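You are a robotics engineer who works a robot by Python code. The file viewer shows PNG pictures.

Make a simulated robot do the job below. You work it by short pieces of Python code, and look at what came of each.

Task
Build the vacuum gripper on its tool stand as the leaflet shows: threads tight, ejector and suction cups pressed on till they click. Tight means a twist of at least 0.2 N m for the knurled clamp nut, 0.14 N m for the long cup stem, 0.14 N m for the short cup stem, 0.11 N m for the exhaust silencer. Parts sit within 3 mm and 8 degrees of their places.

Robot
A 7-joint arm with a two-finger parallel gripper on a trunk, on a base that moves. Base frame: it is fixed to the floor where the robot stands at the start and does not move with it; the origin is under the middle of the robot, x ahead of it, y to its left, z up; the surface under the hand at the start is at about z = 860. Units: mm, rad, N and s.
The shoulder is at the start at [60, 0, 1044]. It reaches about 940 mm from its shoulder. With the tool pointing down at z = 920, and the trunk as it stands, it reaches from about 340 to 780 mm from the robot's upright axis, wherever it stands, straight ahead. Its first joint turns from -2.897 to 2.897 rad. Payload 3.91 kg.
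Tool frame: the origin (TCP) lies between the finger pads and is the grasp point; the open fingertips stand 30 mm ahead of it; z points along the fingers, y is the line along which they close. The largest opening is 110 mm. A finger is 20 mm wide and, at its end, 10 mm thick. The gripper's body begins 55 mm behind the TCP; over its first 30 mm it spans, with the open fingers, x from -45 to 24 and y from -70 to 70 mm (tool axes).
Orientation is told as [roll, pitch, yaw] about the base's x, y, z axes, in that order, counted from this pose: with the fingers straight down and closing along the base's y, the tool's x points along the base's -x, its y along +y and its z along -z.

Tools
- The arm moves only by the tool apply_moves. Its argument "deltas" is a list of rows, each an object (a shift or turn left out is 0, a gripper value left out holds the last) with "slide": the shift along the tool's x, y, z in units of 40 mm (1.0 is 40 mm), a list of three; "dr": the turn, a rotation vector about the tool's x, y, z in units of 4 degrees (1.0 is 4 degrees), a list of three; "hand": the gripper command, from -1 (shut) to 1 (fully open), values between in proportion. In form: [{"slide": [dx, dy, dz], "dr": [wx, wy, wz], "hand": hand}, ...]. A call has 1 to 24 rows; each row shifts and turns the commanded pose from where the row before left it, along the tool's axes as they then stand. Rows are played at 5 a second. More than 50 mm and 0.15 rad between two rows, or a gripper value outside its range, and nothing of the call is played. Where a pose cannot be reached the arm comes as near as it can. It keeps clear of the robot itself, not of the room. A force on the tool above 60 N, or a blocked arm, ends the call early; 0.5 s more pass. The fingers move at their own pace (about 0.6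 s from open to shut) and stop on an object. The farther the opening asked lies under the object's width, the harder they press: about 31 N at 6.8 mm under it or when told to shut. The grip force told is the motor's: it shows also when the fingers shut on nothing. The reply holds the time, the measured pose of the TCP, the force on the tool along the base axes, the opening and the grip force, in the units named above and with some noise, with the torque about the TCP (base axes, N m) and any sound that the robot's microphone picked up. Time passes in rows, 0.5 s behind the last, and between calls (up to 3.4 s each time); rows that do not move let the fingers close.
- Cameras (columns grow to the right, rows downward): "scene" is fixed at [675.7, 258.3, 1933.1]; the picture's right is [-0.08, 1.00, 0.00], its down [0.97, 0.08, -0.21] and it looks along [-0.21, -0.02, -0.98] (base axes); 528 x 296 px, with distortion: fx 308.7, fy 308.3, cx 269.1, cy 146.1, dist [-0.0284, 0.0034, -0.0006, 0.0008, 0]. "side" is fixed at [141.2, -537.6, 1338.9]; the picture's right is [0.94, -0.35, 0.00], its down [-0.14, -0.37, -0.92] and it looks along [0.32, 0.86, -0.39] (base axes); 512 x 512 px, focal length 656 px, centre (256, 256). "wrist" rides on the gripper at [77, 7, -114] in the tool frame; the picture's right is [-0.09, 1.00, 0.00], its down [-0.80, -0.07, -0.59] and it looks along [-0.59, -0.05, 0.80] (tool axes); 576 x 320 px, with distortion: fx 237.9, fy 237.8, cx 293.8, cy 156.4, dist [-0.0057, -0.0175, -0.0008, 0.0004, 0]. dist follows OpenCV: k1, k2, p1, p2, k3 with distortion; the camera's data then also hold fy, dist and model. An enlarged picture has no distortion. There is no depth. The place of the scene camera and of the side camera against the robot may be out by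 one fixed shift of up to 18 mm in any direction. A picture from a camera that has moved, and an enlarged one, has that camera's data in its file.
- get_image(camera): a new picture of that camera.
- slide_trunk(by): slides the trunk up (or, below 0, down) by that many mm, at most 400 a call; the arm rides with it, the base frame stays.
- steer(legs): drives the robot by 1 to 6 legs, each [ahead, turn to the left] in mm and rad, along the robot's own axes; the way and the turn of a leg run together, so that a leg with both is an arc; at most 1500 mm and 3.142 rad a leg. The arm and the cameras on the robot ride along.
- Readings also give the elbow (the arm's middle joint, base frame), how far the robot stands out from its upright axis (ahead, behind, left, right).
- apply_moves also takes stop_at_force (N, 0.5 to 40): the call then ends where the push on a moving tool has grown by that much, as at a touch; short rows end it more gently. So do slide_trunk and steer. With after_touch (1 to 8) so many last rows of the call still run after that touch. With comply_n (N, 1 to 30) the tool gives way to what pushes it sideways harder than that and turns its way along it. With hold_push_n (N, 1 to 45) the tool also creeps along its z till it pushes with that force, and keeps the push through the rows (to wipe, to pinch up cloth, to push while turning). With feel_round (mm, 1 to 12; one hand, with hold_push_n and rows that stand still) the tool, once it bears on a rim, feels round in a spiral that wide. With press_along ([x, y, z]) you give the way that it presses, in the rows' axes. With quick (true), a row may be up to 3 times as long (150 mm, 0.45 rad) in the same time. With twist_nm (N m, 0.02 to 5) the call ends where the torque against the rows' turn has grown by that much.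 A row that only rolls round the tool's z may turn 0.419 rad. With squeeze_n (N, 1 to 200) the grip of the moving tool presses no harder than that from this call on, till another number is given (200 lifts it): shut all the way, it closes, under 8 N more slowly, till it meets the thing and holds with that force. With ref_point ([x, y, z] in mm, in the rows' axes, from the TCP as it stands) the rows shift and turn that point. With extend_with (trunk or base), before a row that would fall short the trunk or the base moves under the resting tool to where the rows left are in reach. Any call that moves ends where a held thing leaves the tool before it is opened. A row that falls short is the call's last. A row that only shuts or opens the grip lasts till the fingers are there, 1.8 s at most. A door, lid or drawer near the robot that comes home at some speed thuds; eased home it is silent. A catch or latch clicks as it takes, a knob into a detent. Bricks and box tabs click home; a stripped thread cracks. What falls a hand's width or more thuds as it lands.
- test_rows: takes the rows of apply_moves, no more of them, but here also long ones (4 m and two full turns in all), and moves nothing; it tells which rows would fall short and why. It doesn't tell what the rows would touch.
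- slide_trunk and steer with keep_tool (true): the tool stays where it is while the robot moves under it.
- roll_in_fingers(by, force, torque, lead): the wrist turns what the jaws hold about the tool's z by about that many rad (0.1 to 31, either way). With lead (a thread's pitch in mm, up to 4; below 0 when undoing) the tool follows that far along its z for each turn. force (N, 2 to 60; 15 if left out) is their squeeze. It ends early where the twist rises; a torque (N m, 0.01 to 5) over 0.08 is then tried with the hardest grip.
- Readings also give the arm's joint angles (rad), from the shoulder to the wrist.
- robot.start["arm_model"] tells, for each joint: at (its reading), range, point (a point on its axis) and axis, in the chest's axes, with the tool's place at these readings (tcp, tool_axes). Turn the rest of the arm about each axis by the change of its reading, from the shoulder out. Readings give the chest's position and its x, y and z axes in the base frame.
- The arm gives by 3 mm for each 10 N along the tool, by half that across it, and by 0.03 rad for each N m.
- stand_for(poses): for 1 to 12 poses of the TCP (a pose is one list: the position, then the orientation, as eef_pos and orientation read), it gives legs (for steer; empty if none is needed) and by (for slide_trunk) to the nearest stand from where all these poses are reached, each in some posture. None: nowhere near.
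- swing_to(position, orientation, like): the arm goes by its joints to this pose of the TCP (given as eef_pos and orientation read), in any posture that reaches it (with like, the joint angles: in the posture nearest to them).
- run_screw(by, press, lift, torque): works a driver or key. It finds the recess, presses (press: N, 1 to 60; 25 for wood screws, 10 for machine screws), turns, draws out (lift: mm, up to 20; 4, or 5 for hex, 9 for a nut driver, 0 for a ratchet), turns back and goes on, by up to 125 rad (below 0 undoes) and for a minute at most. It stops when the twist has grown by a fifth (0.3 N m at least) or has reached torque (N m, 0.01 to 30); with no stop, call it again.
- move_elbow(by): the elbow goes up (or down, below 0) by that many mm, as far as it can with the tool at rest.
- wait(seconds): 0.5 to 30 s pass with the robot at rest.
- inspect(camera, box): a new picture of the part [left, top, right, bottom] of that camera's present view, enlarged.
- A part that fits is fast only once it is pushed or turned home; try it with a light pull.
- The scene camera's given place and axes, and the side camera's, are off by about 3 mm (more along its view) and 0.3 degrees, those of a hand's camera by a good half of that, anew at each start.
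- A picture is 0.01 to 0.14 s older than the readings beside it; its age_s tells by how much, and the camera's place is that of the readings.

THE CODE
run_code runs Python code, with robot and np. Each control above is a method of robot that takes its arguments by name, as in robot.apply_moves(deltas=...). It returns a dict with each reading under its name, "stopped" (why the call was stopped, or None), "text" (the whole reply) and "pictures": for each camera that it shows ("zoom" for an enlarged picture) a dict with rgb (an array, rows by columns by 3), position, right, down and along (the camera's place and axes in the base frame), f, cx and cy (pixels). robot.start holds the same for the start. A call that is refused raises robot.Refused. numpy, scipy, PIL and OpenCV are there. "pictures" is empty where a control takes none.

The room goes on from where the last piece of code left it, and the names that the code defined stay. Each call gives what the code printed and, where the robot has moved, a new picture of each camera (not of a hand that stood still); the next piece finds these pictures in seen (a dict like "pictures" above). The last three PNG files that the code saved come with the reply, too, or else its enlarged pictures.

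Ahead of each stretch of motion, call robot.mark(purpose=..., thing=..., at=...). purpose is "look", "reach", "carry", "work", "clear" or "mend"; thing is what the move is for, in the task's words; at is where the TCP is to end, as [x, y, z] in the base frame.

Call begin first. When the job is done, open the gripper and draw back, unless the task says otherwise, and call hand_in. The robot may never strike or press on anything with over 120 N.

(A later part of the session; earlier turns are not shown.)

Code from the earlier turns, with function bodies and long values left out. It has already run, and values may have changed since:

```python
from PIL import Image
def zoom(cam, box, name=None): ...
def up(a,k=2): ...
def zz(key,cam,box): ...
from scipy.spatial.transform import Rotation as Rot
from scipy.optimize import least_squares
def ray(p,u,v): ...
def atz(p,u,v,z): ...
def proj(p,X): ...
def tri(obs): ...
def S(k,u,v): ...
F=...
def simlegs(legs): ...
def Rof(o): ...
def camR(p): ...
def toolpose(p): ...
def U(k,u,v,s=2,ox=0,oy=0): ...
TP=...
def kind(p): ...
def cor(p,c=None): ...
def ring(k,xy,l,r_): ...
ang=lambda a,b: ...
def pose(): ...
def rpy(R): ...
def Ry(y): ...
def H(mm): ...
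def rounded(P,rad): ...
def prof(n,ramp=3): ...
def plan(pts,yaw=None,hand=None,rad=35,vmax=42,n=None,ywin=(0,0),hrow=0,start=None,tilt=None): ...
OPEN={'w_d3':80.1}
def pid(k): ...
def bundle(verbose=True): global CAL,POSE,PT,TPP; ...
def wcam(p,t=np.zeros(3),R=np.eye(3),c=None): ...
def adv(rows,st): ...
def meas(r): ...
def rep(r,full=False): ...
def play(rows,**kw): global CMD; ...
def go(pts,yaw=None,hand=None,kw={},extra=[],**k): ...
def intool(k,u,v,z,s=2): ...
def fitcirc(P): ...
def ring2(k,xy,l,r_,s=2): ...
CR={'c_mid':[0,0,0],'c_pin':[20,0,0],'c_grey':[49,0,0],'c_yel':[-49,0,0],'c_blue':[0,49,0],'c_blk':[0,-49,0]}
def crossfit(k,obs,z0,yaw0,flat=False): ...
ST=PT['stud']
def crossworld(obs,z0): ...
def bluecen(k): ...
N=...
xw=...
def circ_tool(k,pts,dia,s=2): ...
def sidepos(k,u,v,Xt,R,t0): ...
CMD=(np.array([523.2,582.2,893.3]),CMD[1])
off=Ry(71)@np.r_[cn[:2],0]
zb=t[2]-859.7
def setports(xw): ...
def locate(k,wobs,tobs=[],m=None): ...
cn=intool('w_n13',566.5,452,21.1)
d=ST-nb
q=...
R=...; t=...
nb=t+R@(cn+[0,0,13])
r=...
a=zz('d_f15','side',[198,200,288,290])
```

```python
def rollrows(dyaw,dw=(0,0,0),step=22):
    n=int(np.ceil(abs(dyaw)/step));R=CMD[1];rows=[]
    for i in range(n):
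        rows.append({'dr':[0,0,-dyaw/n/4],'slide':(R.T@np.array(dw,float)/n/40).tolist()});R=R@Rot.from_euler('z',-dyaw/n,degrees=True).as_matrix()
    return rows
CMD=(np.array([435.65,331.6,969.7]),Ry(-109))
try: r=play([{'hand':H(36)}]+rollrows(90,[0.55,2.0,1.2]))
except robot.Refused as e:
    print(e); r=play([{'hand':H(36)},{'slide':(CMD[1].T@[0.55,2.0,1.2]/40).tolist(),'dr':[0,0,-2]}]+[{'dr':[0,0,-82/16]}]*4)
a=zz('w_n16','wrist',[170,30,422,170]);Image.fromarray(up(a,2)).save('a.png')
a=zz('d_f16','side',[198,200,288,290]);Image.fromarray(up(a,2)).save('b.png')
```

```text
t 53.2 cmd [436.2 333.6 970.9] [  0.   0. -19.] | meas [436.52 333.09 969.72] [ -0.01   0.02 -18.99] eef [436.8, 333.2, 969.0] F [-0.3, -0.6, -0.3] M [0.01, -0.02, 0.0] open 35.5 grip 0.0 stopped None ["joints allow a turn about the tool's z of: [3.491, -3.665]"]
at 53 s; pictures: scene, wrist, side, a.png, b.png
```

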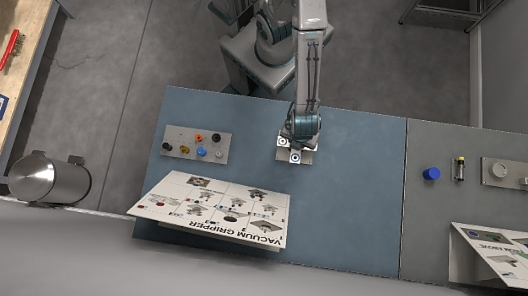

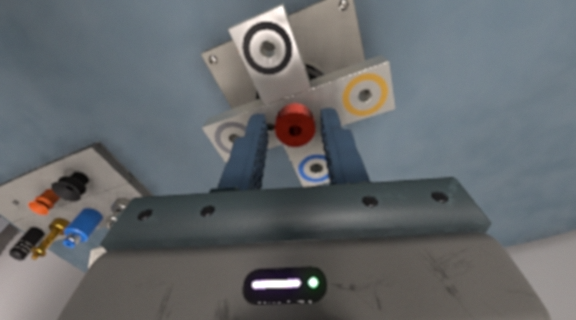

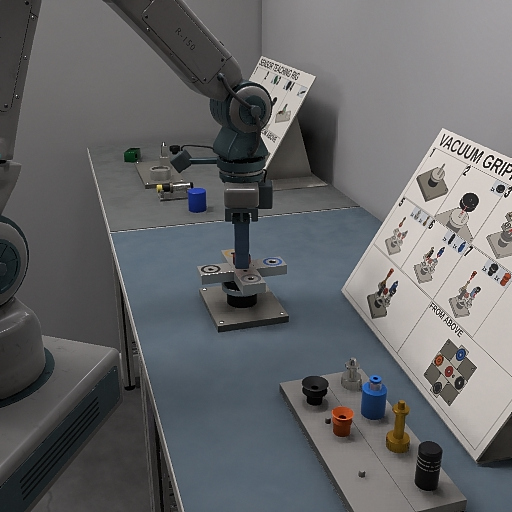

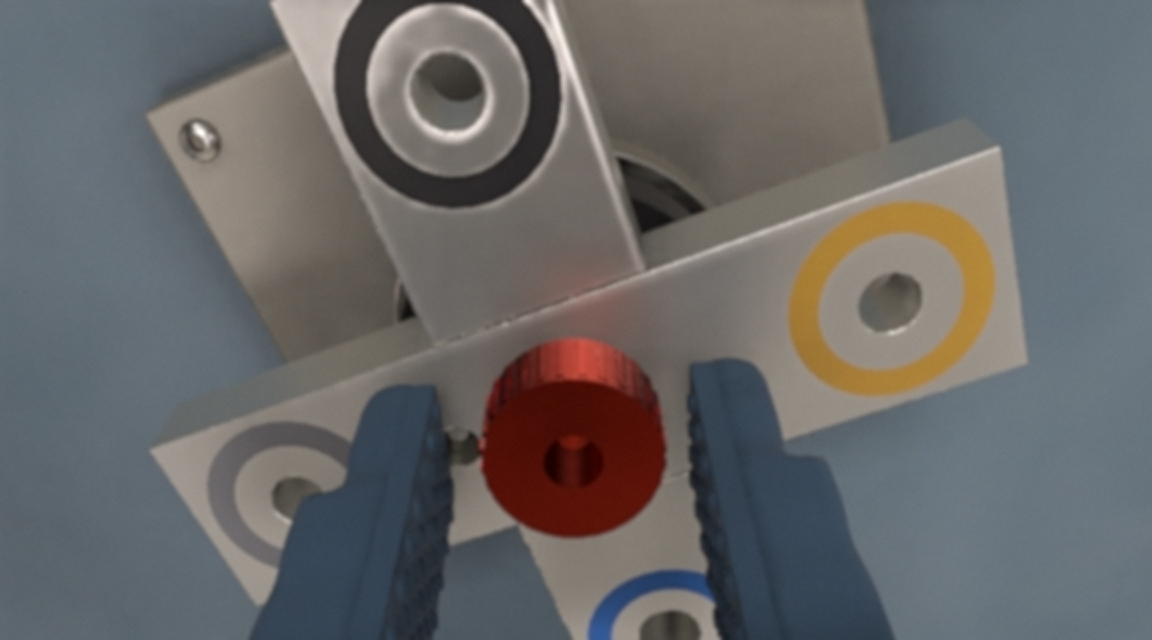

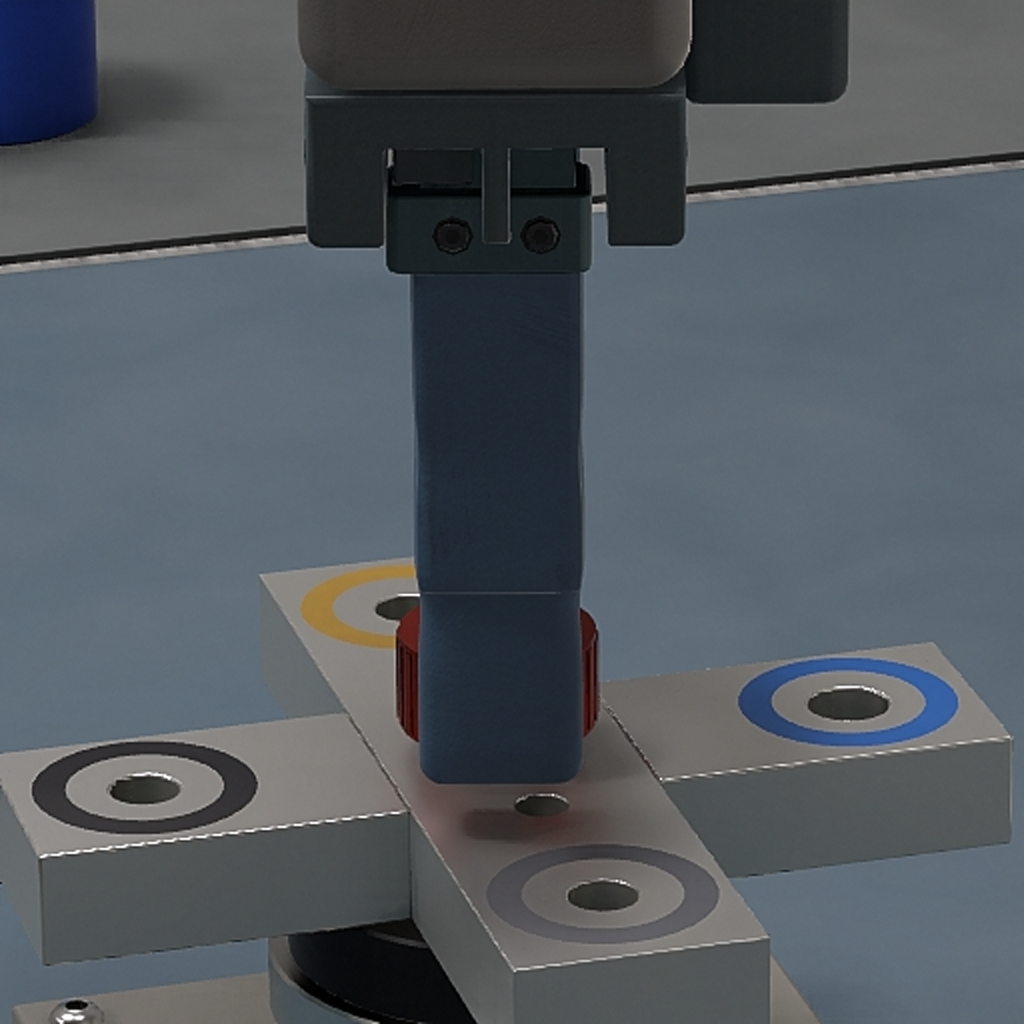

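```python
print(intool('w_n16',573.5,461,20))
play([{'slide':[0.3/40,0.85/40,0]}])
r=robot.roll_in_fingers(by=28,force=20,torque=0.28,lead=1.25);print(r['text'])
CMD=meas(r);print(CMD[0],rpy(CMD[1]))
a=zz('w_n17','wrist',[170,30,422,170]);Image.fromarray(up(a,2)).save('a.png')
a=zz('d_f17','side',[198,200,288,290]);Image.fromarray(up(a,2)).save('b.png')
```

```text
[ 0.75  0.98 20.  ]
t 53.7 cmd [436.19 334.5  970.9 ] [  0.   0. -19.] | meas [436.21 334.   969.91] [  0.05  -0.04 -18.96] eef [435.8, 333.4, 970.2] F [-0.2, 0.6, 0.7] M [0.0, -0.01, 0.02] open 35.5 grip 0.0 stopped None ["joints allow a turn about the tool's z of: [3.491, -3.665]"]
t: 107.4
eef_pos: [435.5, 333.5, 964.1]
orientation: [0.002, 0.001, -0.624]
wrist_force: [0.0, -0.1, -0.2]
mean force: [-0.62, -0.31, 0.24]
moment: [0.01, -0.02, -0.01]
opening: 37.9
gripper_force: 0.0
joint angles: [0.063, 0.283, -0.663, 2.183, 0.258, 0.749, 0.63]
elbow: [170.7, 319.4, 1401.7]
trunk travel left (down, up): [-490.0, 120.0]
robot x, y, heading: [28.1, 189.1, 0.907]
stands out: [424.0, 253.0, 258.0, 293.0]
chest position: [24.7, 189.4, 1044.9]
chest axes: [[0.6165, 0.7873, 0.0], [-0.7873, 0.6165, 0.0], [0.0, 0.0, 1.0]]
fingers rolled: 22.044
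strokes: 10
stopped: the twist at the wrist rose to the torque asked for
[435.33 334.36 964.82] [  0.08   0.05 -35.78]
at 107 s; pictures: scene, wrist, side, a.png, b.png
```

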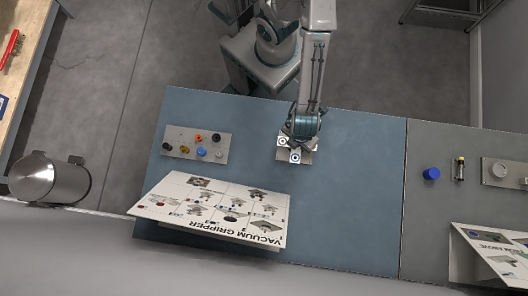

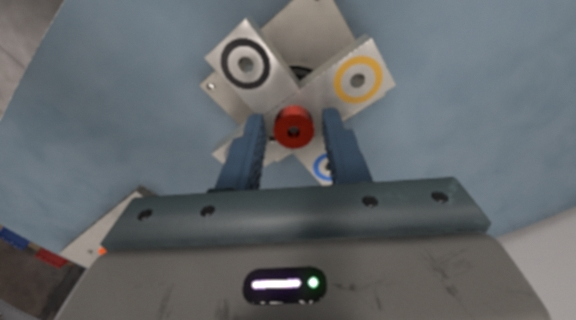

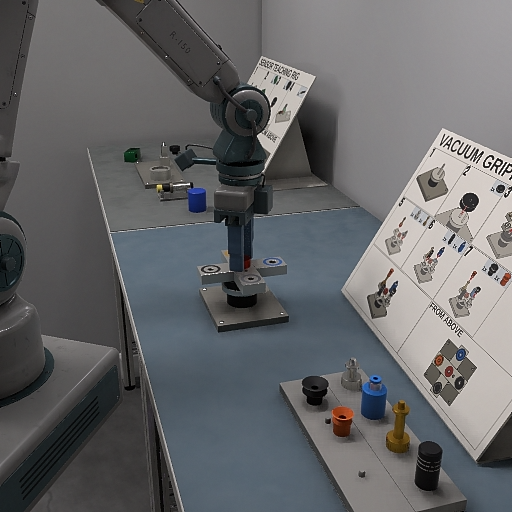

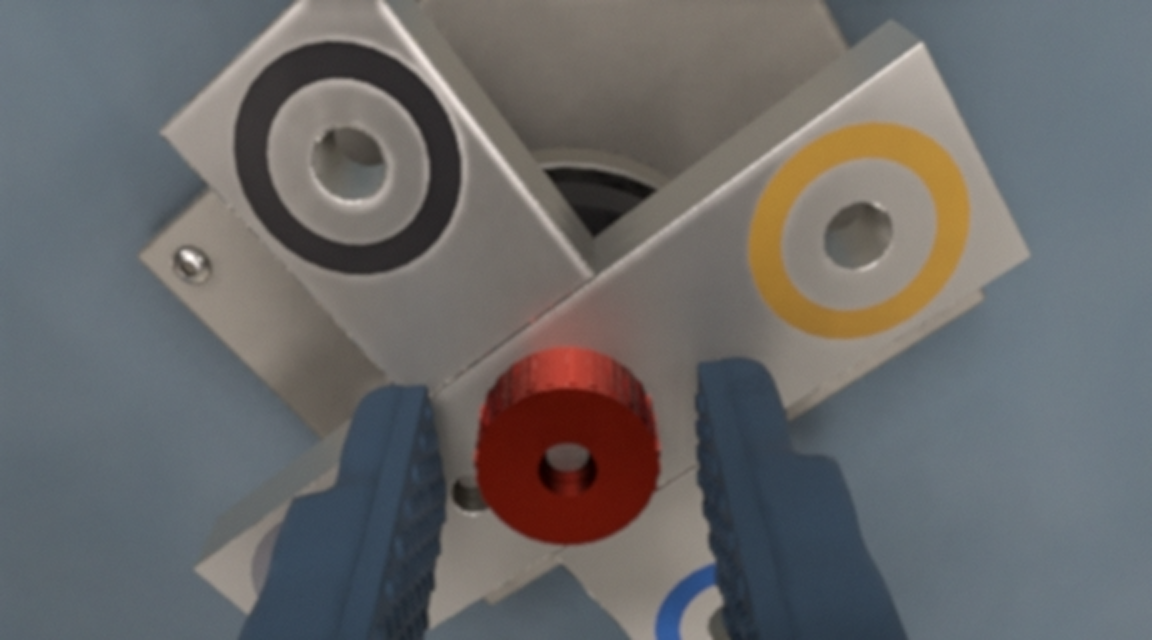

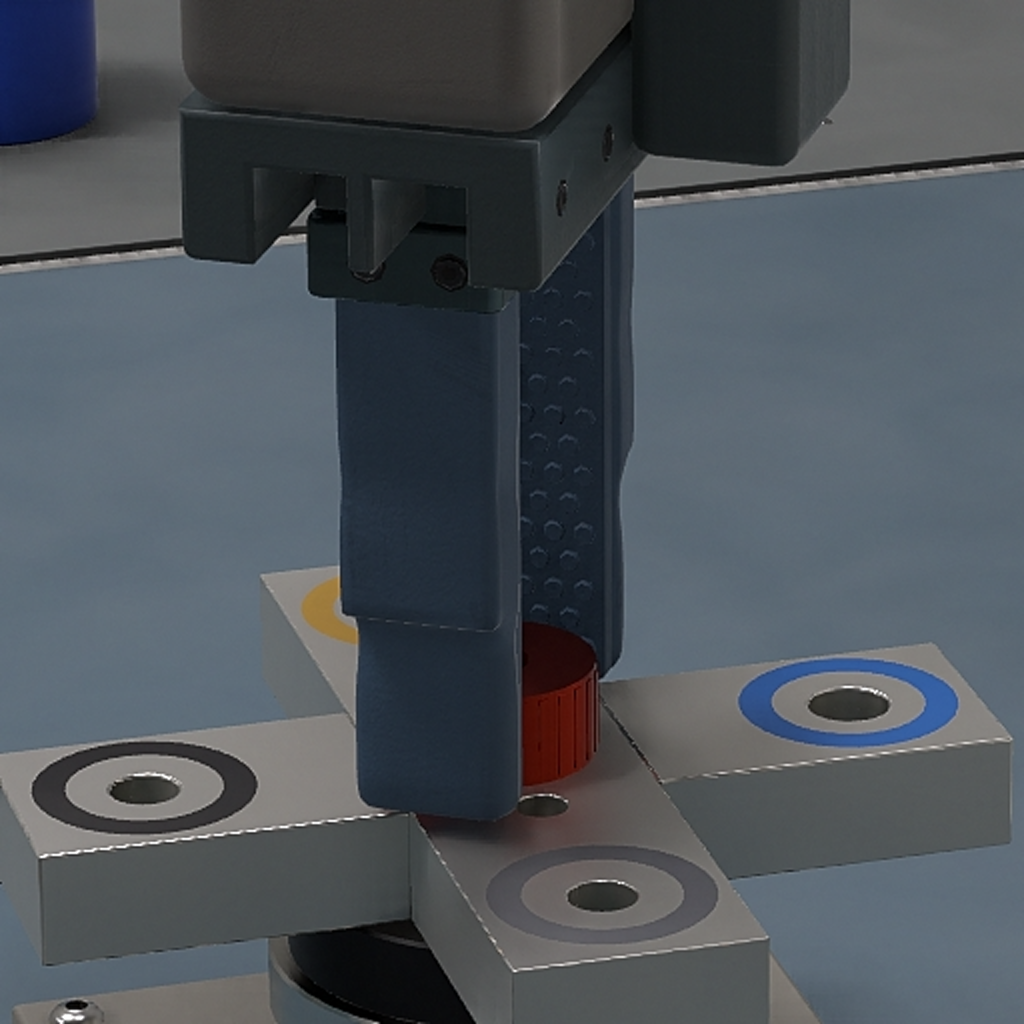

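```python
CMD=(np.array([435.8,334.1,965.3]),Ry(-35.8))
robot.mark(purpose='reach',thing='short cup stem',at=[*PT['short'][:2],907.3])
P=PT['short'];print(P)
rows=plan([[435.8,334.1,1010],[P[0],P[1],1010],[P[0],P[1],912]],-30,42,start=CMD,rad=[28,55],ywin=(2,2),hrow=2)
tr=robot.test_rows(deltas=rows)['text'];print(len(rows),tr)
def sbox(X,w=90,dv=0):
    u,v=proj(cor(seen['side']),X);v+=dv;u=min(max(u,w/2),512-w/2);v=min(max(v,w/2),512-w/2);return [int(u-w/2),int(v-w/2),int(u-w/2)+w,int(v-w/2)+w]
def look(n,X,w=90,dv=0,wb=[170,30,422,170]):
    a=zz('w_%d'%n,'wrist',wb);Image.fromarray(up(a,2)).save('a.png')
    a=zz('d_%d'%n,'side',sbox(X,w,dv));Image.fromarray(up(a,2)).save('b.png')
if 'every row' in tr:
    r=play(rows);look(18,[P[0],P[1],915],110)
    a=zz('s_c18','scene',[258,120,338,165]);b=zz('d_c18','side',[190,225,295,330])
    g=np.zeros((512,1040,3),np.uint8);g[:296,:528]=a;g[:,528:]=b;Image.fromarray(up(g,1.5)).save('c.png')
```

```text
[487.98  69.86 911.23]
12 every row is in reach
t 110.3 cmd [487.98  69.86 912.  ] [  0.   0. -30.] | meas [484.97  70.03 910.09] [  0.08  -0.03 -29.96] eef [484.3, 70.0, 910.7] F [0.2, 0.9, -0.8] M [0.02, -0.01, -0.02] open 41.9 grip 0.1 stopped None ["joints allow a turn about the tool's z of: [3.84, -4.014]"]
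at 110 s; pictures: scene, wrist, side, a.png, b.png, c.png
```

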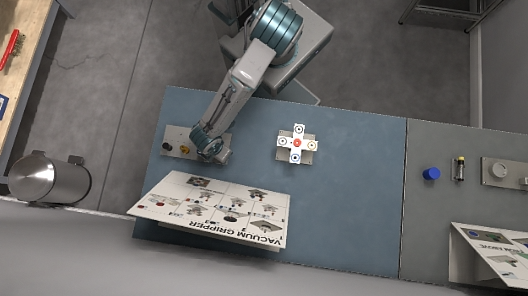

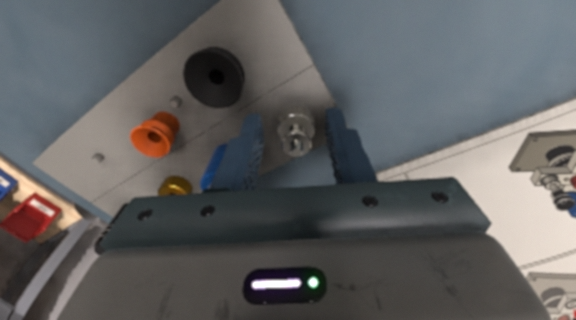

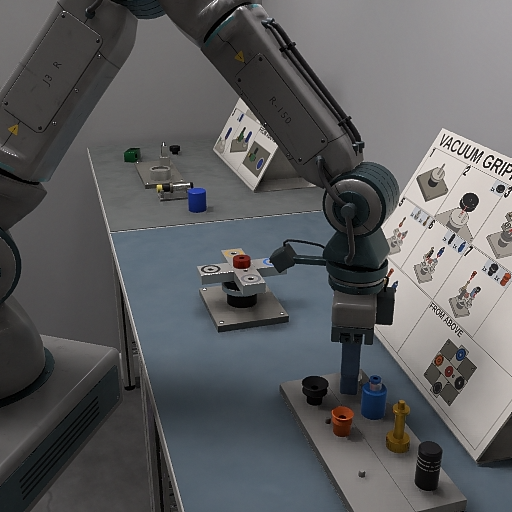

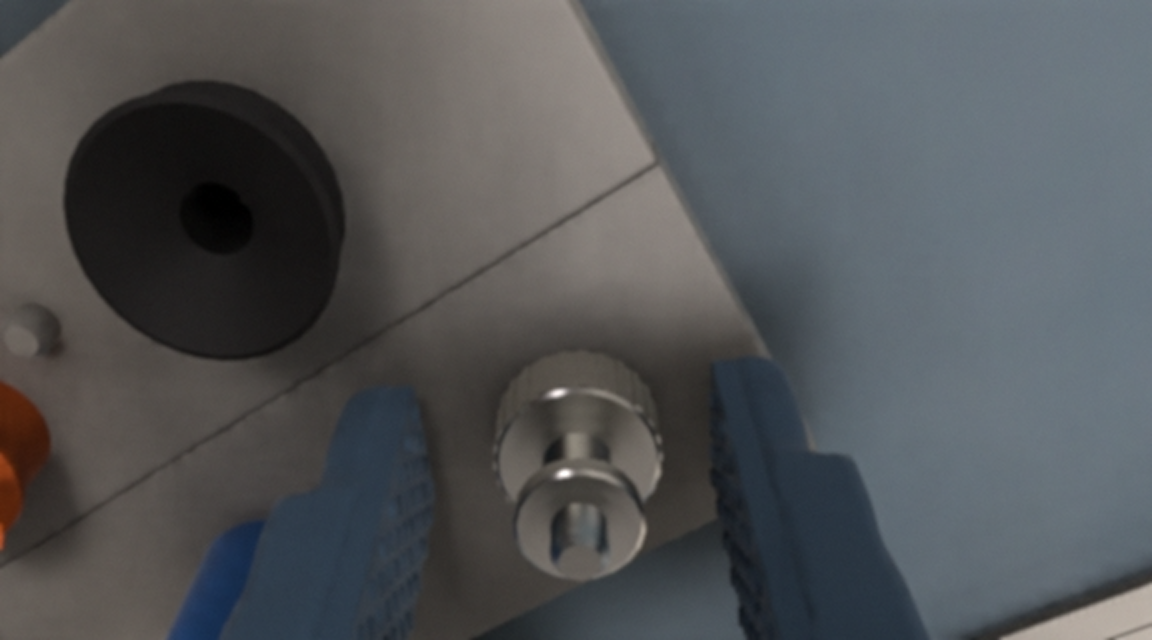

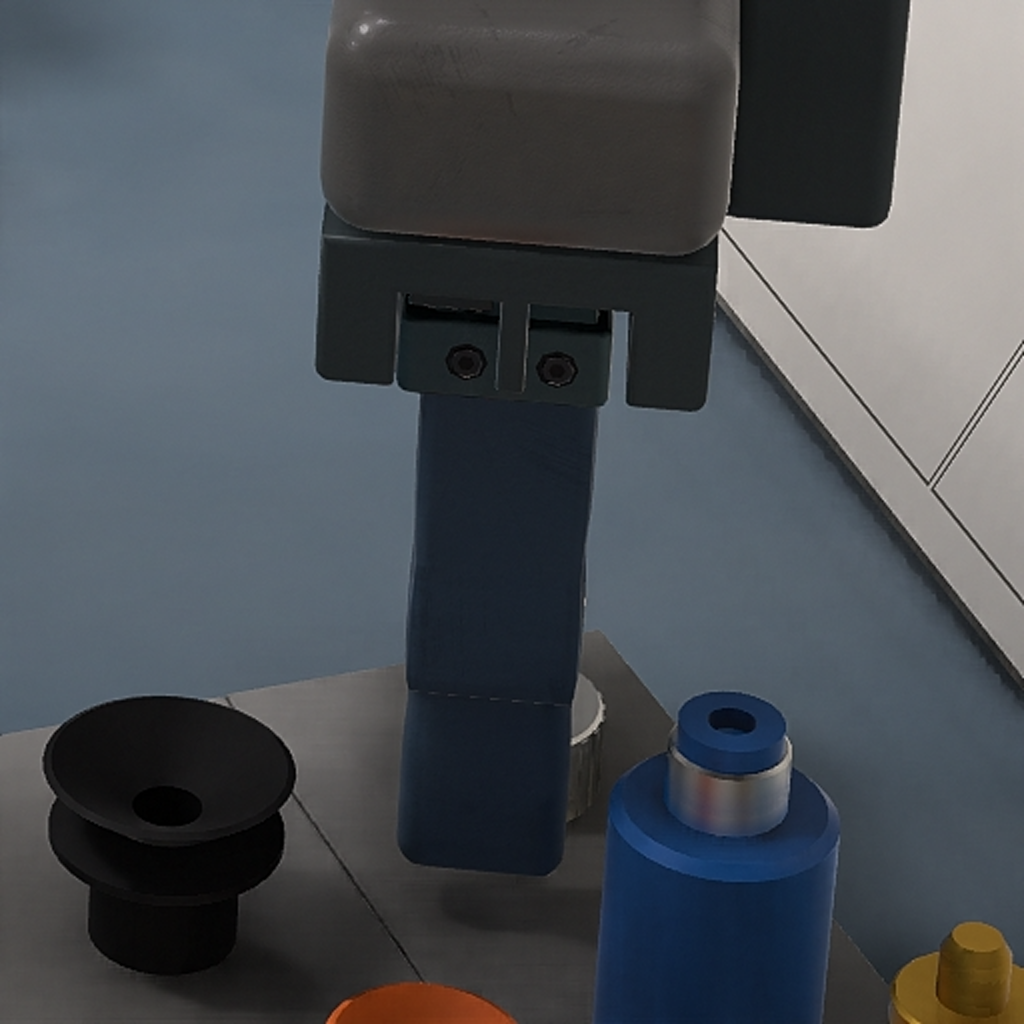

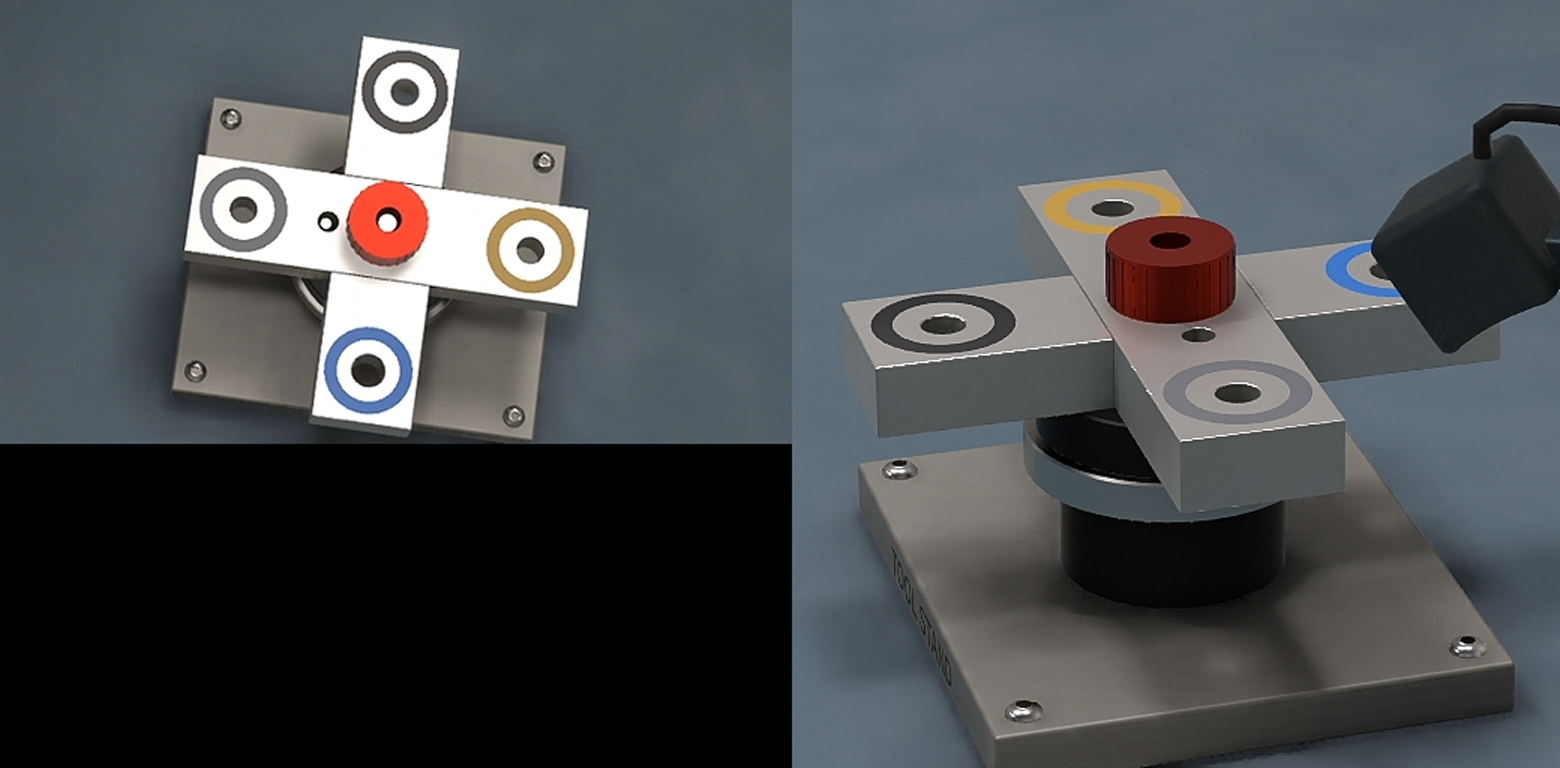

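```python
F['short'].append(U('w_18',579,561));F['peg'].append(U('w_18',23,343));F['ej'].append(U('d_18',732,719.5));F['long']=[F['long'][0],F['long'][1],U('d_18',977,936)]
F['tr_m']=[U('w_18',657,162),U('d_18',227,698),S('s_tray',1459,682),('w_tray',518,154)]
TP['A'].append((U('d_18',466,362),'w_18'));TP['B'].append((U('d_18',557,370),'w_18'));OPEN['w_18']=41.9
keep={k:v for k,v in PT.items() if k.startswith('P_')}
bundle(False)
xw=crossworld([('c_blue','s_c11',491,493.5),('c_blk','s_c11',540,122),('c_grey','s_c11',324.5,279),('c_yel','s_c11',707.5,333.5),('c_blk','d_f17',145,788),('c_pin','d_f17',541,803.5),('c_grey','d_f17',603,895),('c_blue','d_f17',849,703.5)],932);setports(xw);ST=PT['stud']
for k in('stud','short','long','ej','sil','cupk','cupo','tr_m'):print(k,PT[k])
t,R=POSE['w_18'];print(t,rpy(R));P=PT['short']
print('knurl in tool',fitcirc([intool('w_18',u,v,t[2]-886.3) for u,v in[(495,455),(663,455),(579,388),(515,502),(645,499)]]),R.T@(P-t))
```

```text
cost 62.02419630010499 241 tool [  9.65  30.01   5.52  15.59 -48.75   0.86]
[-1.98  3.79  4.65] [ 0.01 -0.13 -0.05]
[-0.68  5.19  4.32] [-0.19  0.02  0.01]
[ 2.52  0.24 -0.44] [-0.14 -0.09  0.  ]
 pose [ 356.3   32.8 1276.7] [ 0.82 -0.38 -0.27] [-0.02 -0.    0.01]
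 pose [  60.8  317.1 1276.9] [-0.73 -0.62 -0.56] [ 0.   -0.06  0.  ]
 pose [ 219.5  489.8 1277. ] [ 0.51  0.5  -0.3 ] [-0.01  0.08  0.11]
 pose [ 507.2  302.  1050.6] [-0.08  0.49 -0.56] [ 0.03  0.07 -0.  ]
 pose [ 507.6  303.1 1094.1] [-0.61 -0.07  0.13] [ 0.01  0.01 -0.22]
 pose [ 411.9  486.4 1047.1] [ 0.5  -0.25  0.84] [-0.06 -0.01 -0.01]
 pose [ 780.1  397.3 1040. ] [-0.22  0.16  0.2 ] [ 0.02  0.02 -0.01]
 pose [ 422.5  114.1 1023.1] [-0.08  0.13  1.01] [ 0.01 -0.01 -0.04]
  big scr_nr d_f6 [0.03 0.44]
  big scr_nl w_stand [ 0.87 -0.02]
  big sil w_tray [-0.22  1.29]
  big scr_fl s_stand [0.25 0.63]
cross in world [436.91 334.28 932.46] [-93.67   0.07   0.05] rms 0.21266899249310287
stud [436.22 333.61 940.5 ]
short [488.21  70.03 910.8 ]
long [481.08 -49.8  930.86]
ej [484.71  10.04 921.32]
sil [ 477.81 -109.3   918.11]
cupk [431.39  55.44 897.6 ]
cupo [435.72  -6.93 897.94]
tr_m [462.31 101.77 872.19]
[485.56  70.2  910.5 ] [  0.05   0.   -30.  ]
knurl in tool (array([-1.83,  1.59]), np.float64(24.31130053067846)) [-2.38  1.18 -0.29]
at 110 s; pictures: none, as the robot has not moved
```

```python
r=play([{'slide':[-1.05/40,.7/40,1.6/40]}]*2+[{},{'hand':-1},{}])
look(19,[P[0],P[1],915],110)
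```

```text
t 111.6 cmd [490.5   70.02 908.8 ] [  0.   0. -30.] | meas [489.5   70.18 907.89] [  0.11  -0.06 -29.98] eef [489.1, 70.3, 907.3] F [-0.5, -1.0, -0.2] M [-0.01, -0.02, -0.05] open 23.2 grip 31.4 stopped None ['mean force: [0.23, -0.02, 0.35]', "joints allow a turn about the tool's z of: [3.84, -4.014]"]
at 112 s; pictures: scene, wrist, side, a.png, b.png
```

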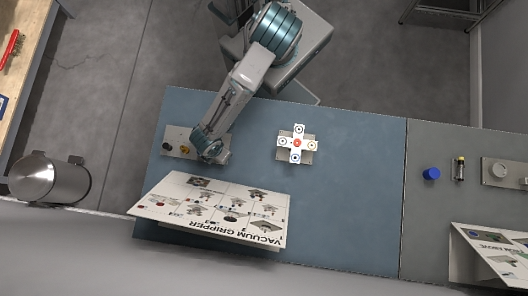

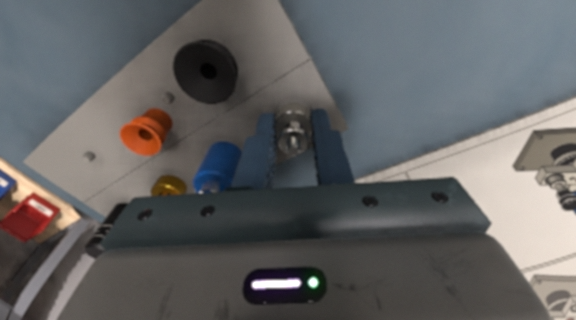

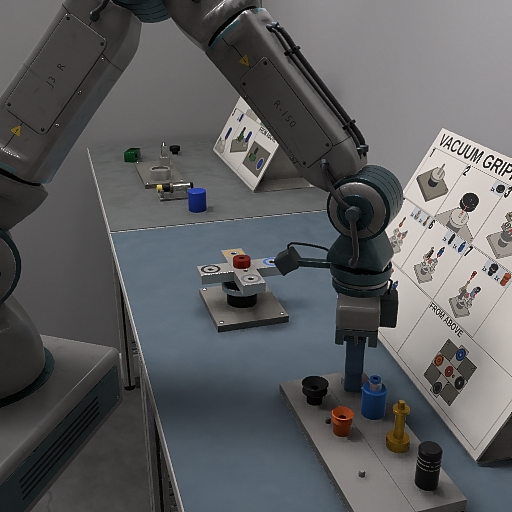

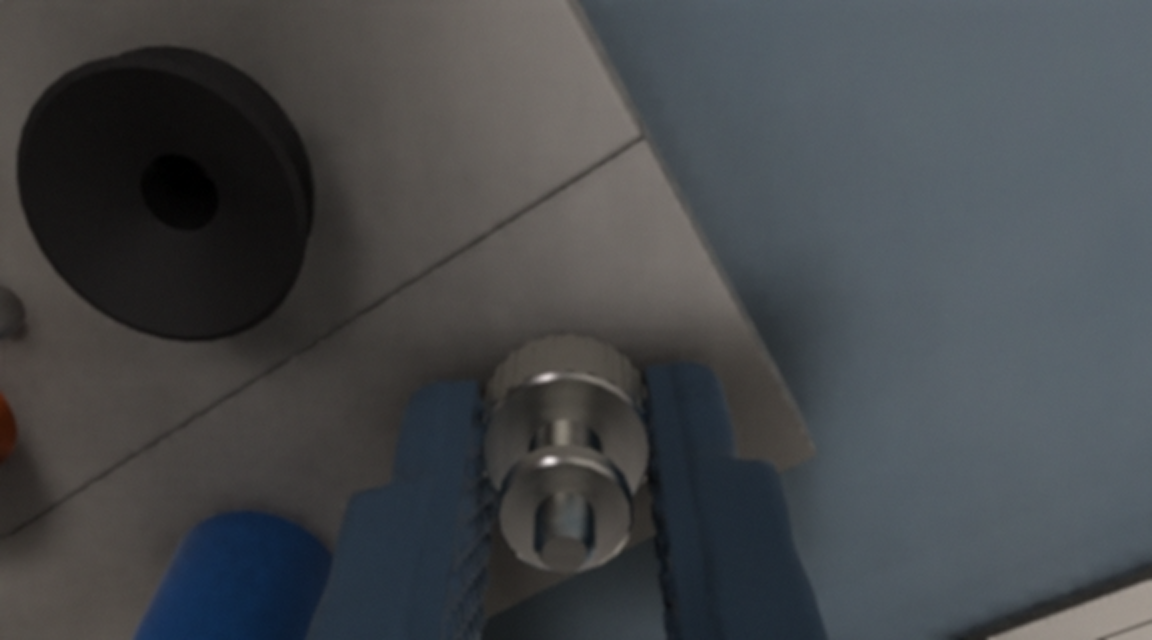

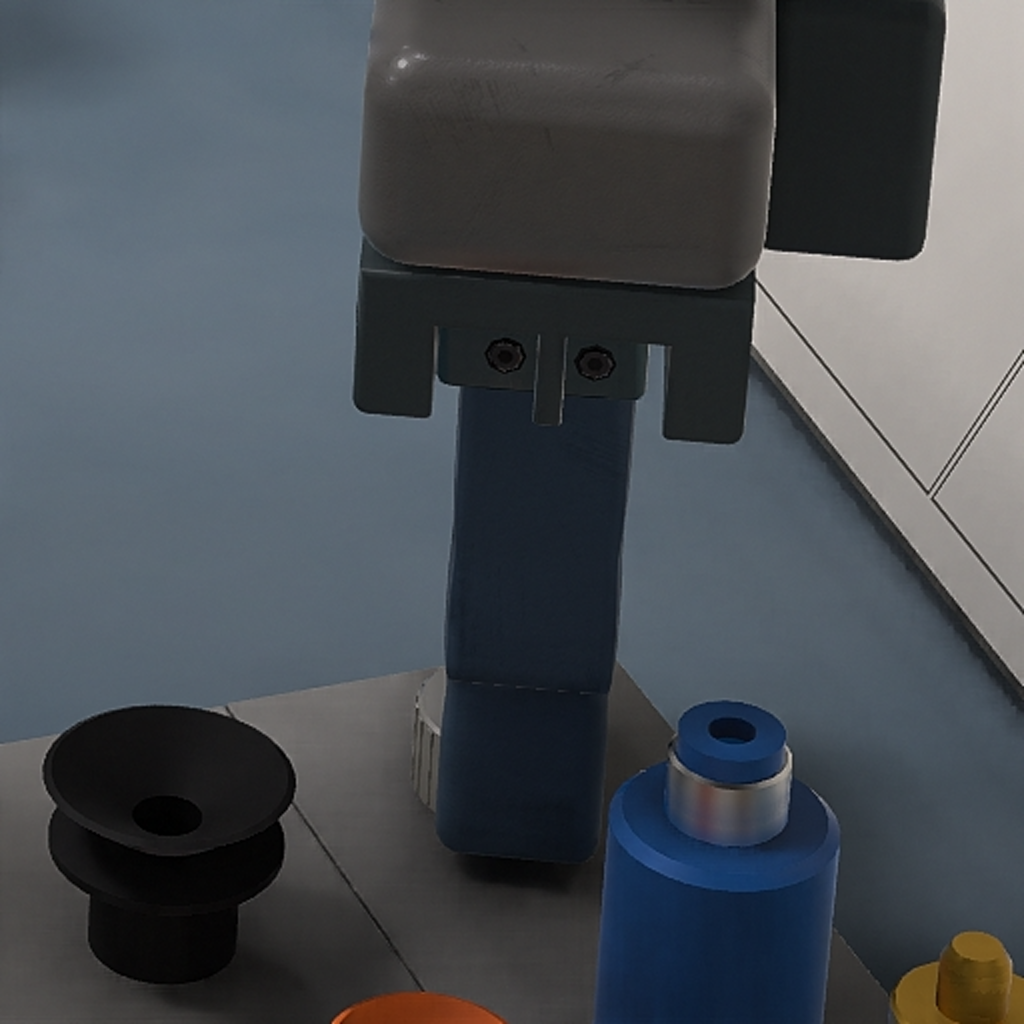

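```python
def AB(op,s=-1): return [[TPP[2],s*(op/2+TPP[5]+TPP[3]),TPP[4]],[-TPP[2],s*(op/2+TPP[5]+TPP[3]),TPP[4]]]
ab=AB(23.2)
t,R=locate('w_19',[('tr_m',643,137),('tr_fl',817,457)],[('d_19',505,356,ab[0]),('d_19',595,363.5,ab[1])])
tip=intool('w_19',565,555,t[2]-P[2]);kn=fitcirc([intool('w_19',u,v,t[2]-885.9) for u,v in[(484,440),(650,440),(567,372),(500,484),(633,487)]]);print(tip,kn)
ecc=np.array([2.2,0,0]);Q=PT['P_grey'];q=Q-Ry(71)@ecc;print(Q)
CMD=(CMD[0]+[-0.6,-0.2,-1],CMD[1]);c0=CMD[0]
robot.mark(purpose='carry',thing='short cup stem',at=[q[0],q[1],971])
rows=plan([c0+[0,0,16]],-30,start=CMD,vmax=7)
rows=[{'slide':[0,0,-d/40]} for d in(3,6,10)]
rows+=plan([[c0[0],c0[1],1012],[q[0],q[1],1012],[q[0],q[1],987]],71,start=adv(rows,CMD),rad=[60,22],ywin=(0,0))+[{'slide':[0,0,d/40]} for d in(2,1)]
r=play(rows)
look(20,Q,90,-25)
```

```text
located [490.51  69.89 906.49] [  0.1   -0.02 -29.92] res [ 1.26 -0.36 -1.75  0.11  0.55  0.67 -0.39  0.75  0.49 -1.67 -0.25 -0.05 -0.46  0.04]
[ 1.6  -0.14 -4.3 ] (array([2.8 , 0.27]), np.float64(23.470622086161953))
[433.77 285.38 932.46]
t 115.7 cmd [434.49 287.46 984.  ] [ 0.  0. 71.] | meas [434.44 287.96 984.24] [-0.06 -0.26 70.75] eef [434.9, 288.2, 984.0] F [0.8, 0.2, -0.6] M [0.0, 0.05, 0.0] open 23.2 grip 30.8 stopped None ["joints allow a turn about the tool's z of: [5.236, -1.92]"]
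at 116 s; pictures: scene, wrist, side, a.png, b.png
```

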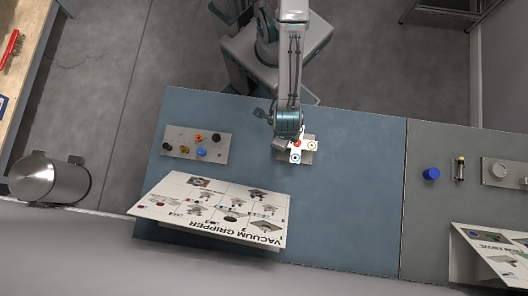

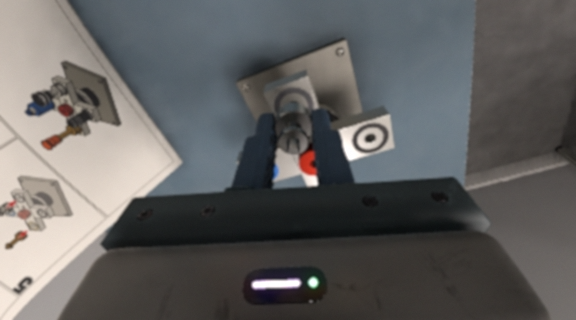

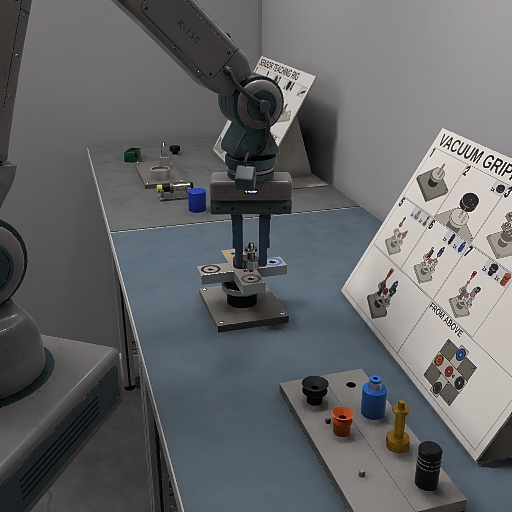

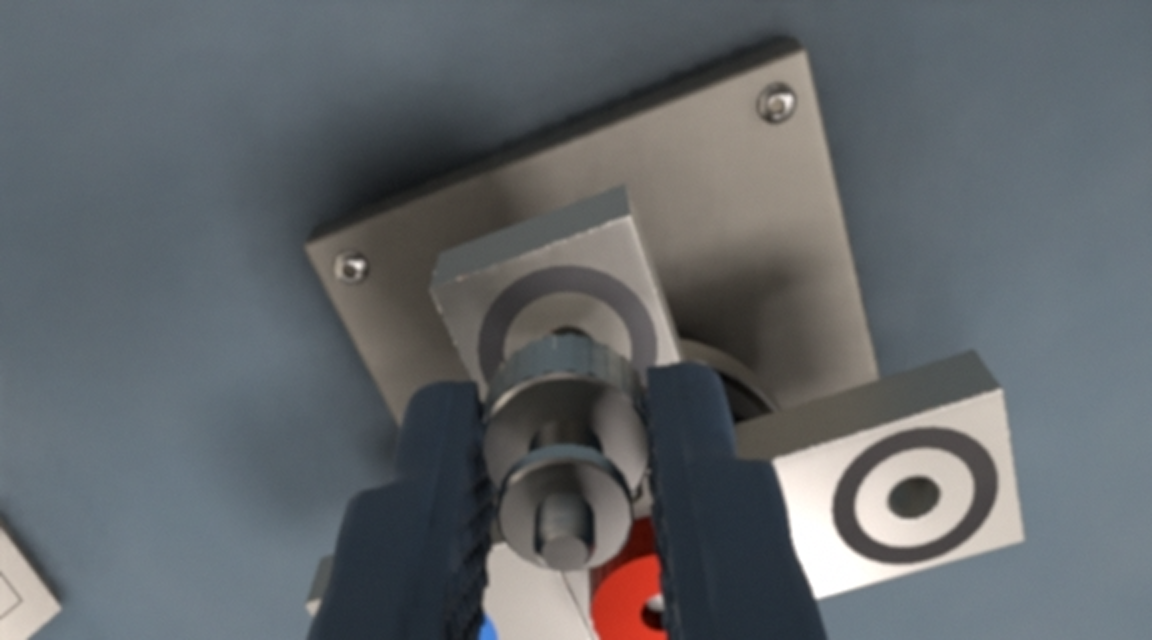

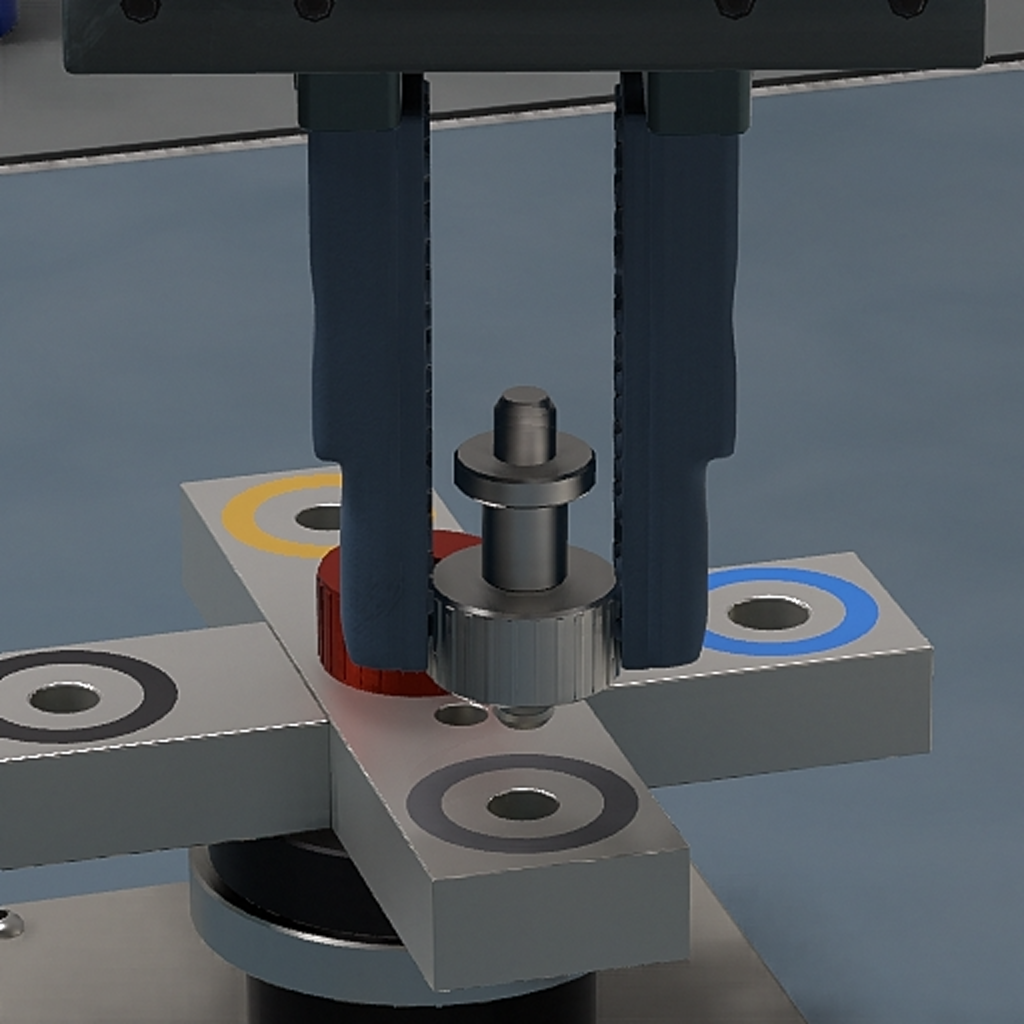

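```python
print('knurl bottom edge',intool('w_20',567,333,32.0),'tip',intool('w_20',565,555,-4.3))
t,R=locate('w_20',[('P_blk',914,497),('scr_fr',350,270),('scr_nr',777,105),('pl_fr',305,245),('pl_nr',806,48)],[('d_20',526,395,[1.7,0,-4.3])])
sp=t+R@np.array([2.1,0,40]);d=Q-sp;print(sp,d)
if np.linalg.norm(d[:2])<1.6:
    q=CMD[0]+np.r_[d[:2]*.5,0]
    r=go([q-[0,0,5],q-[0,0,18]],71,vmax=2.6,rad=1,kw=dict(stop_at_force=4))
    look(21,Q,90,-25)
```

```text
knurl bottom edge [15.03  1.3  32.  ] tip [ 1.59 -0.14 -4.3 ]
located [435.07 287.74 984.51] [-0.02 -0.26 70.77] res [ 0.79 -0.27  0.33  0.24  0.39  0.28  0.87  0.33  0.76 -0.68  0.98 -1.28 -0.54  0.81 -1.03  0.97 -0.87 -0.13]
[434.46 285.92 944.5 ] [ -0.68  -0.54 -12.04]
rows 10
t 117.9 cmd [434.79 286.65 972.09] [-0.06 -0.27 70.84] | meas [434.79 286.65 972.09] [-0.06 -0.27 70.84] eef [434.6, 286.7, 971.7] F [-0.1, 0.8, 0.4] M [-0.01, -0.05, 0.01] open 23.2 grip 31.2 stopped stopped in row 8: the force on the tool changed by as much as was asked; the commanded pose now lies on the row's line, as far along as the tool got ["joints allow a turn about the tool's z of: [5.236, -1.92]", "stopped in row 8: the force on the tool changed by as much as was asked; the commanded pose now lies on the row's line, as far along as the tool got"]
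at 118 s; pictures: scene, wrist, side, a.png, b.png
```

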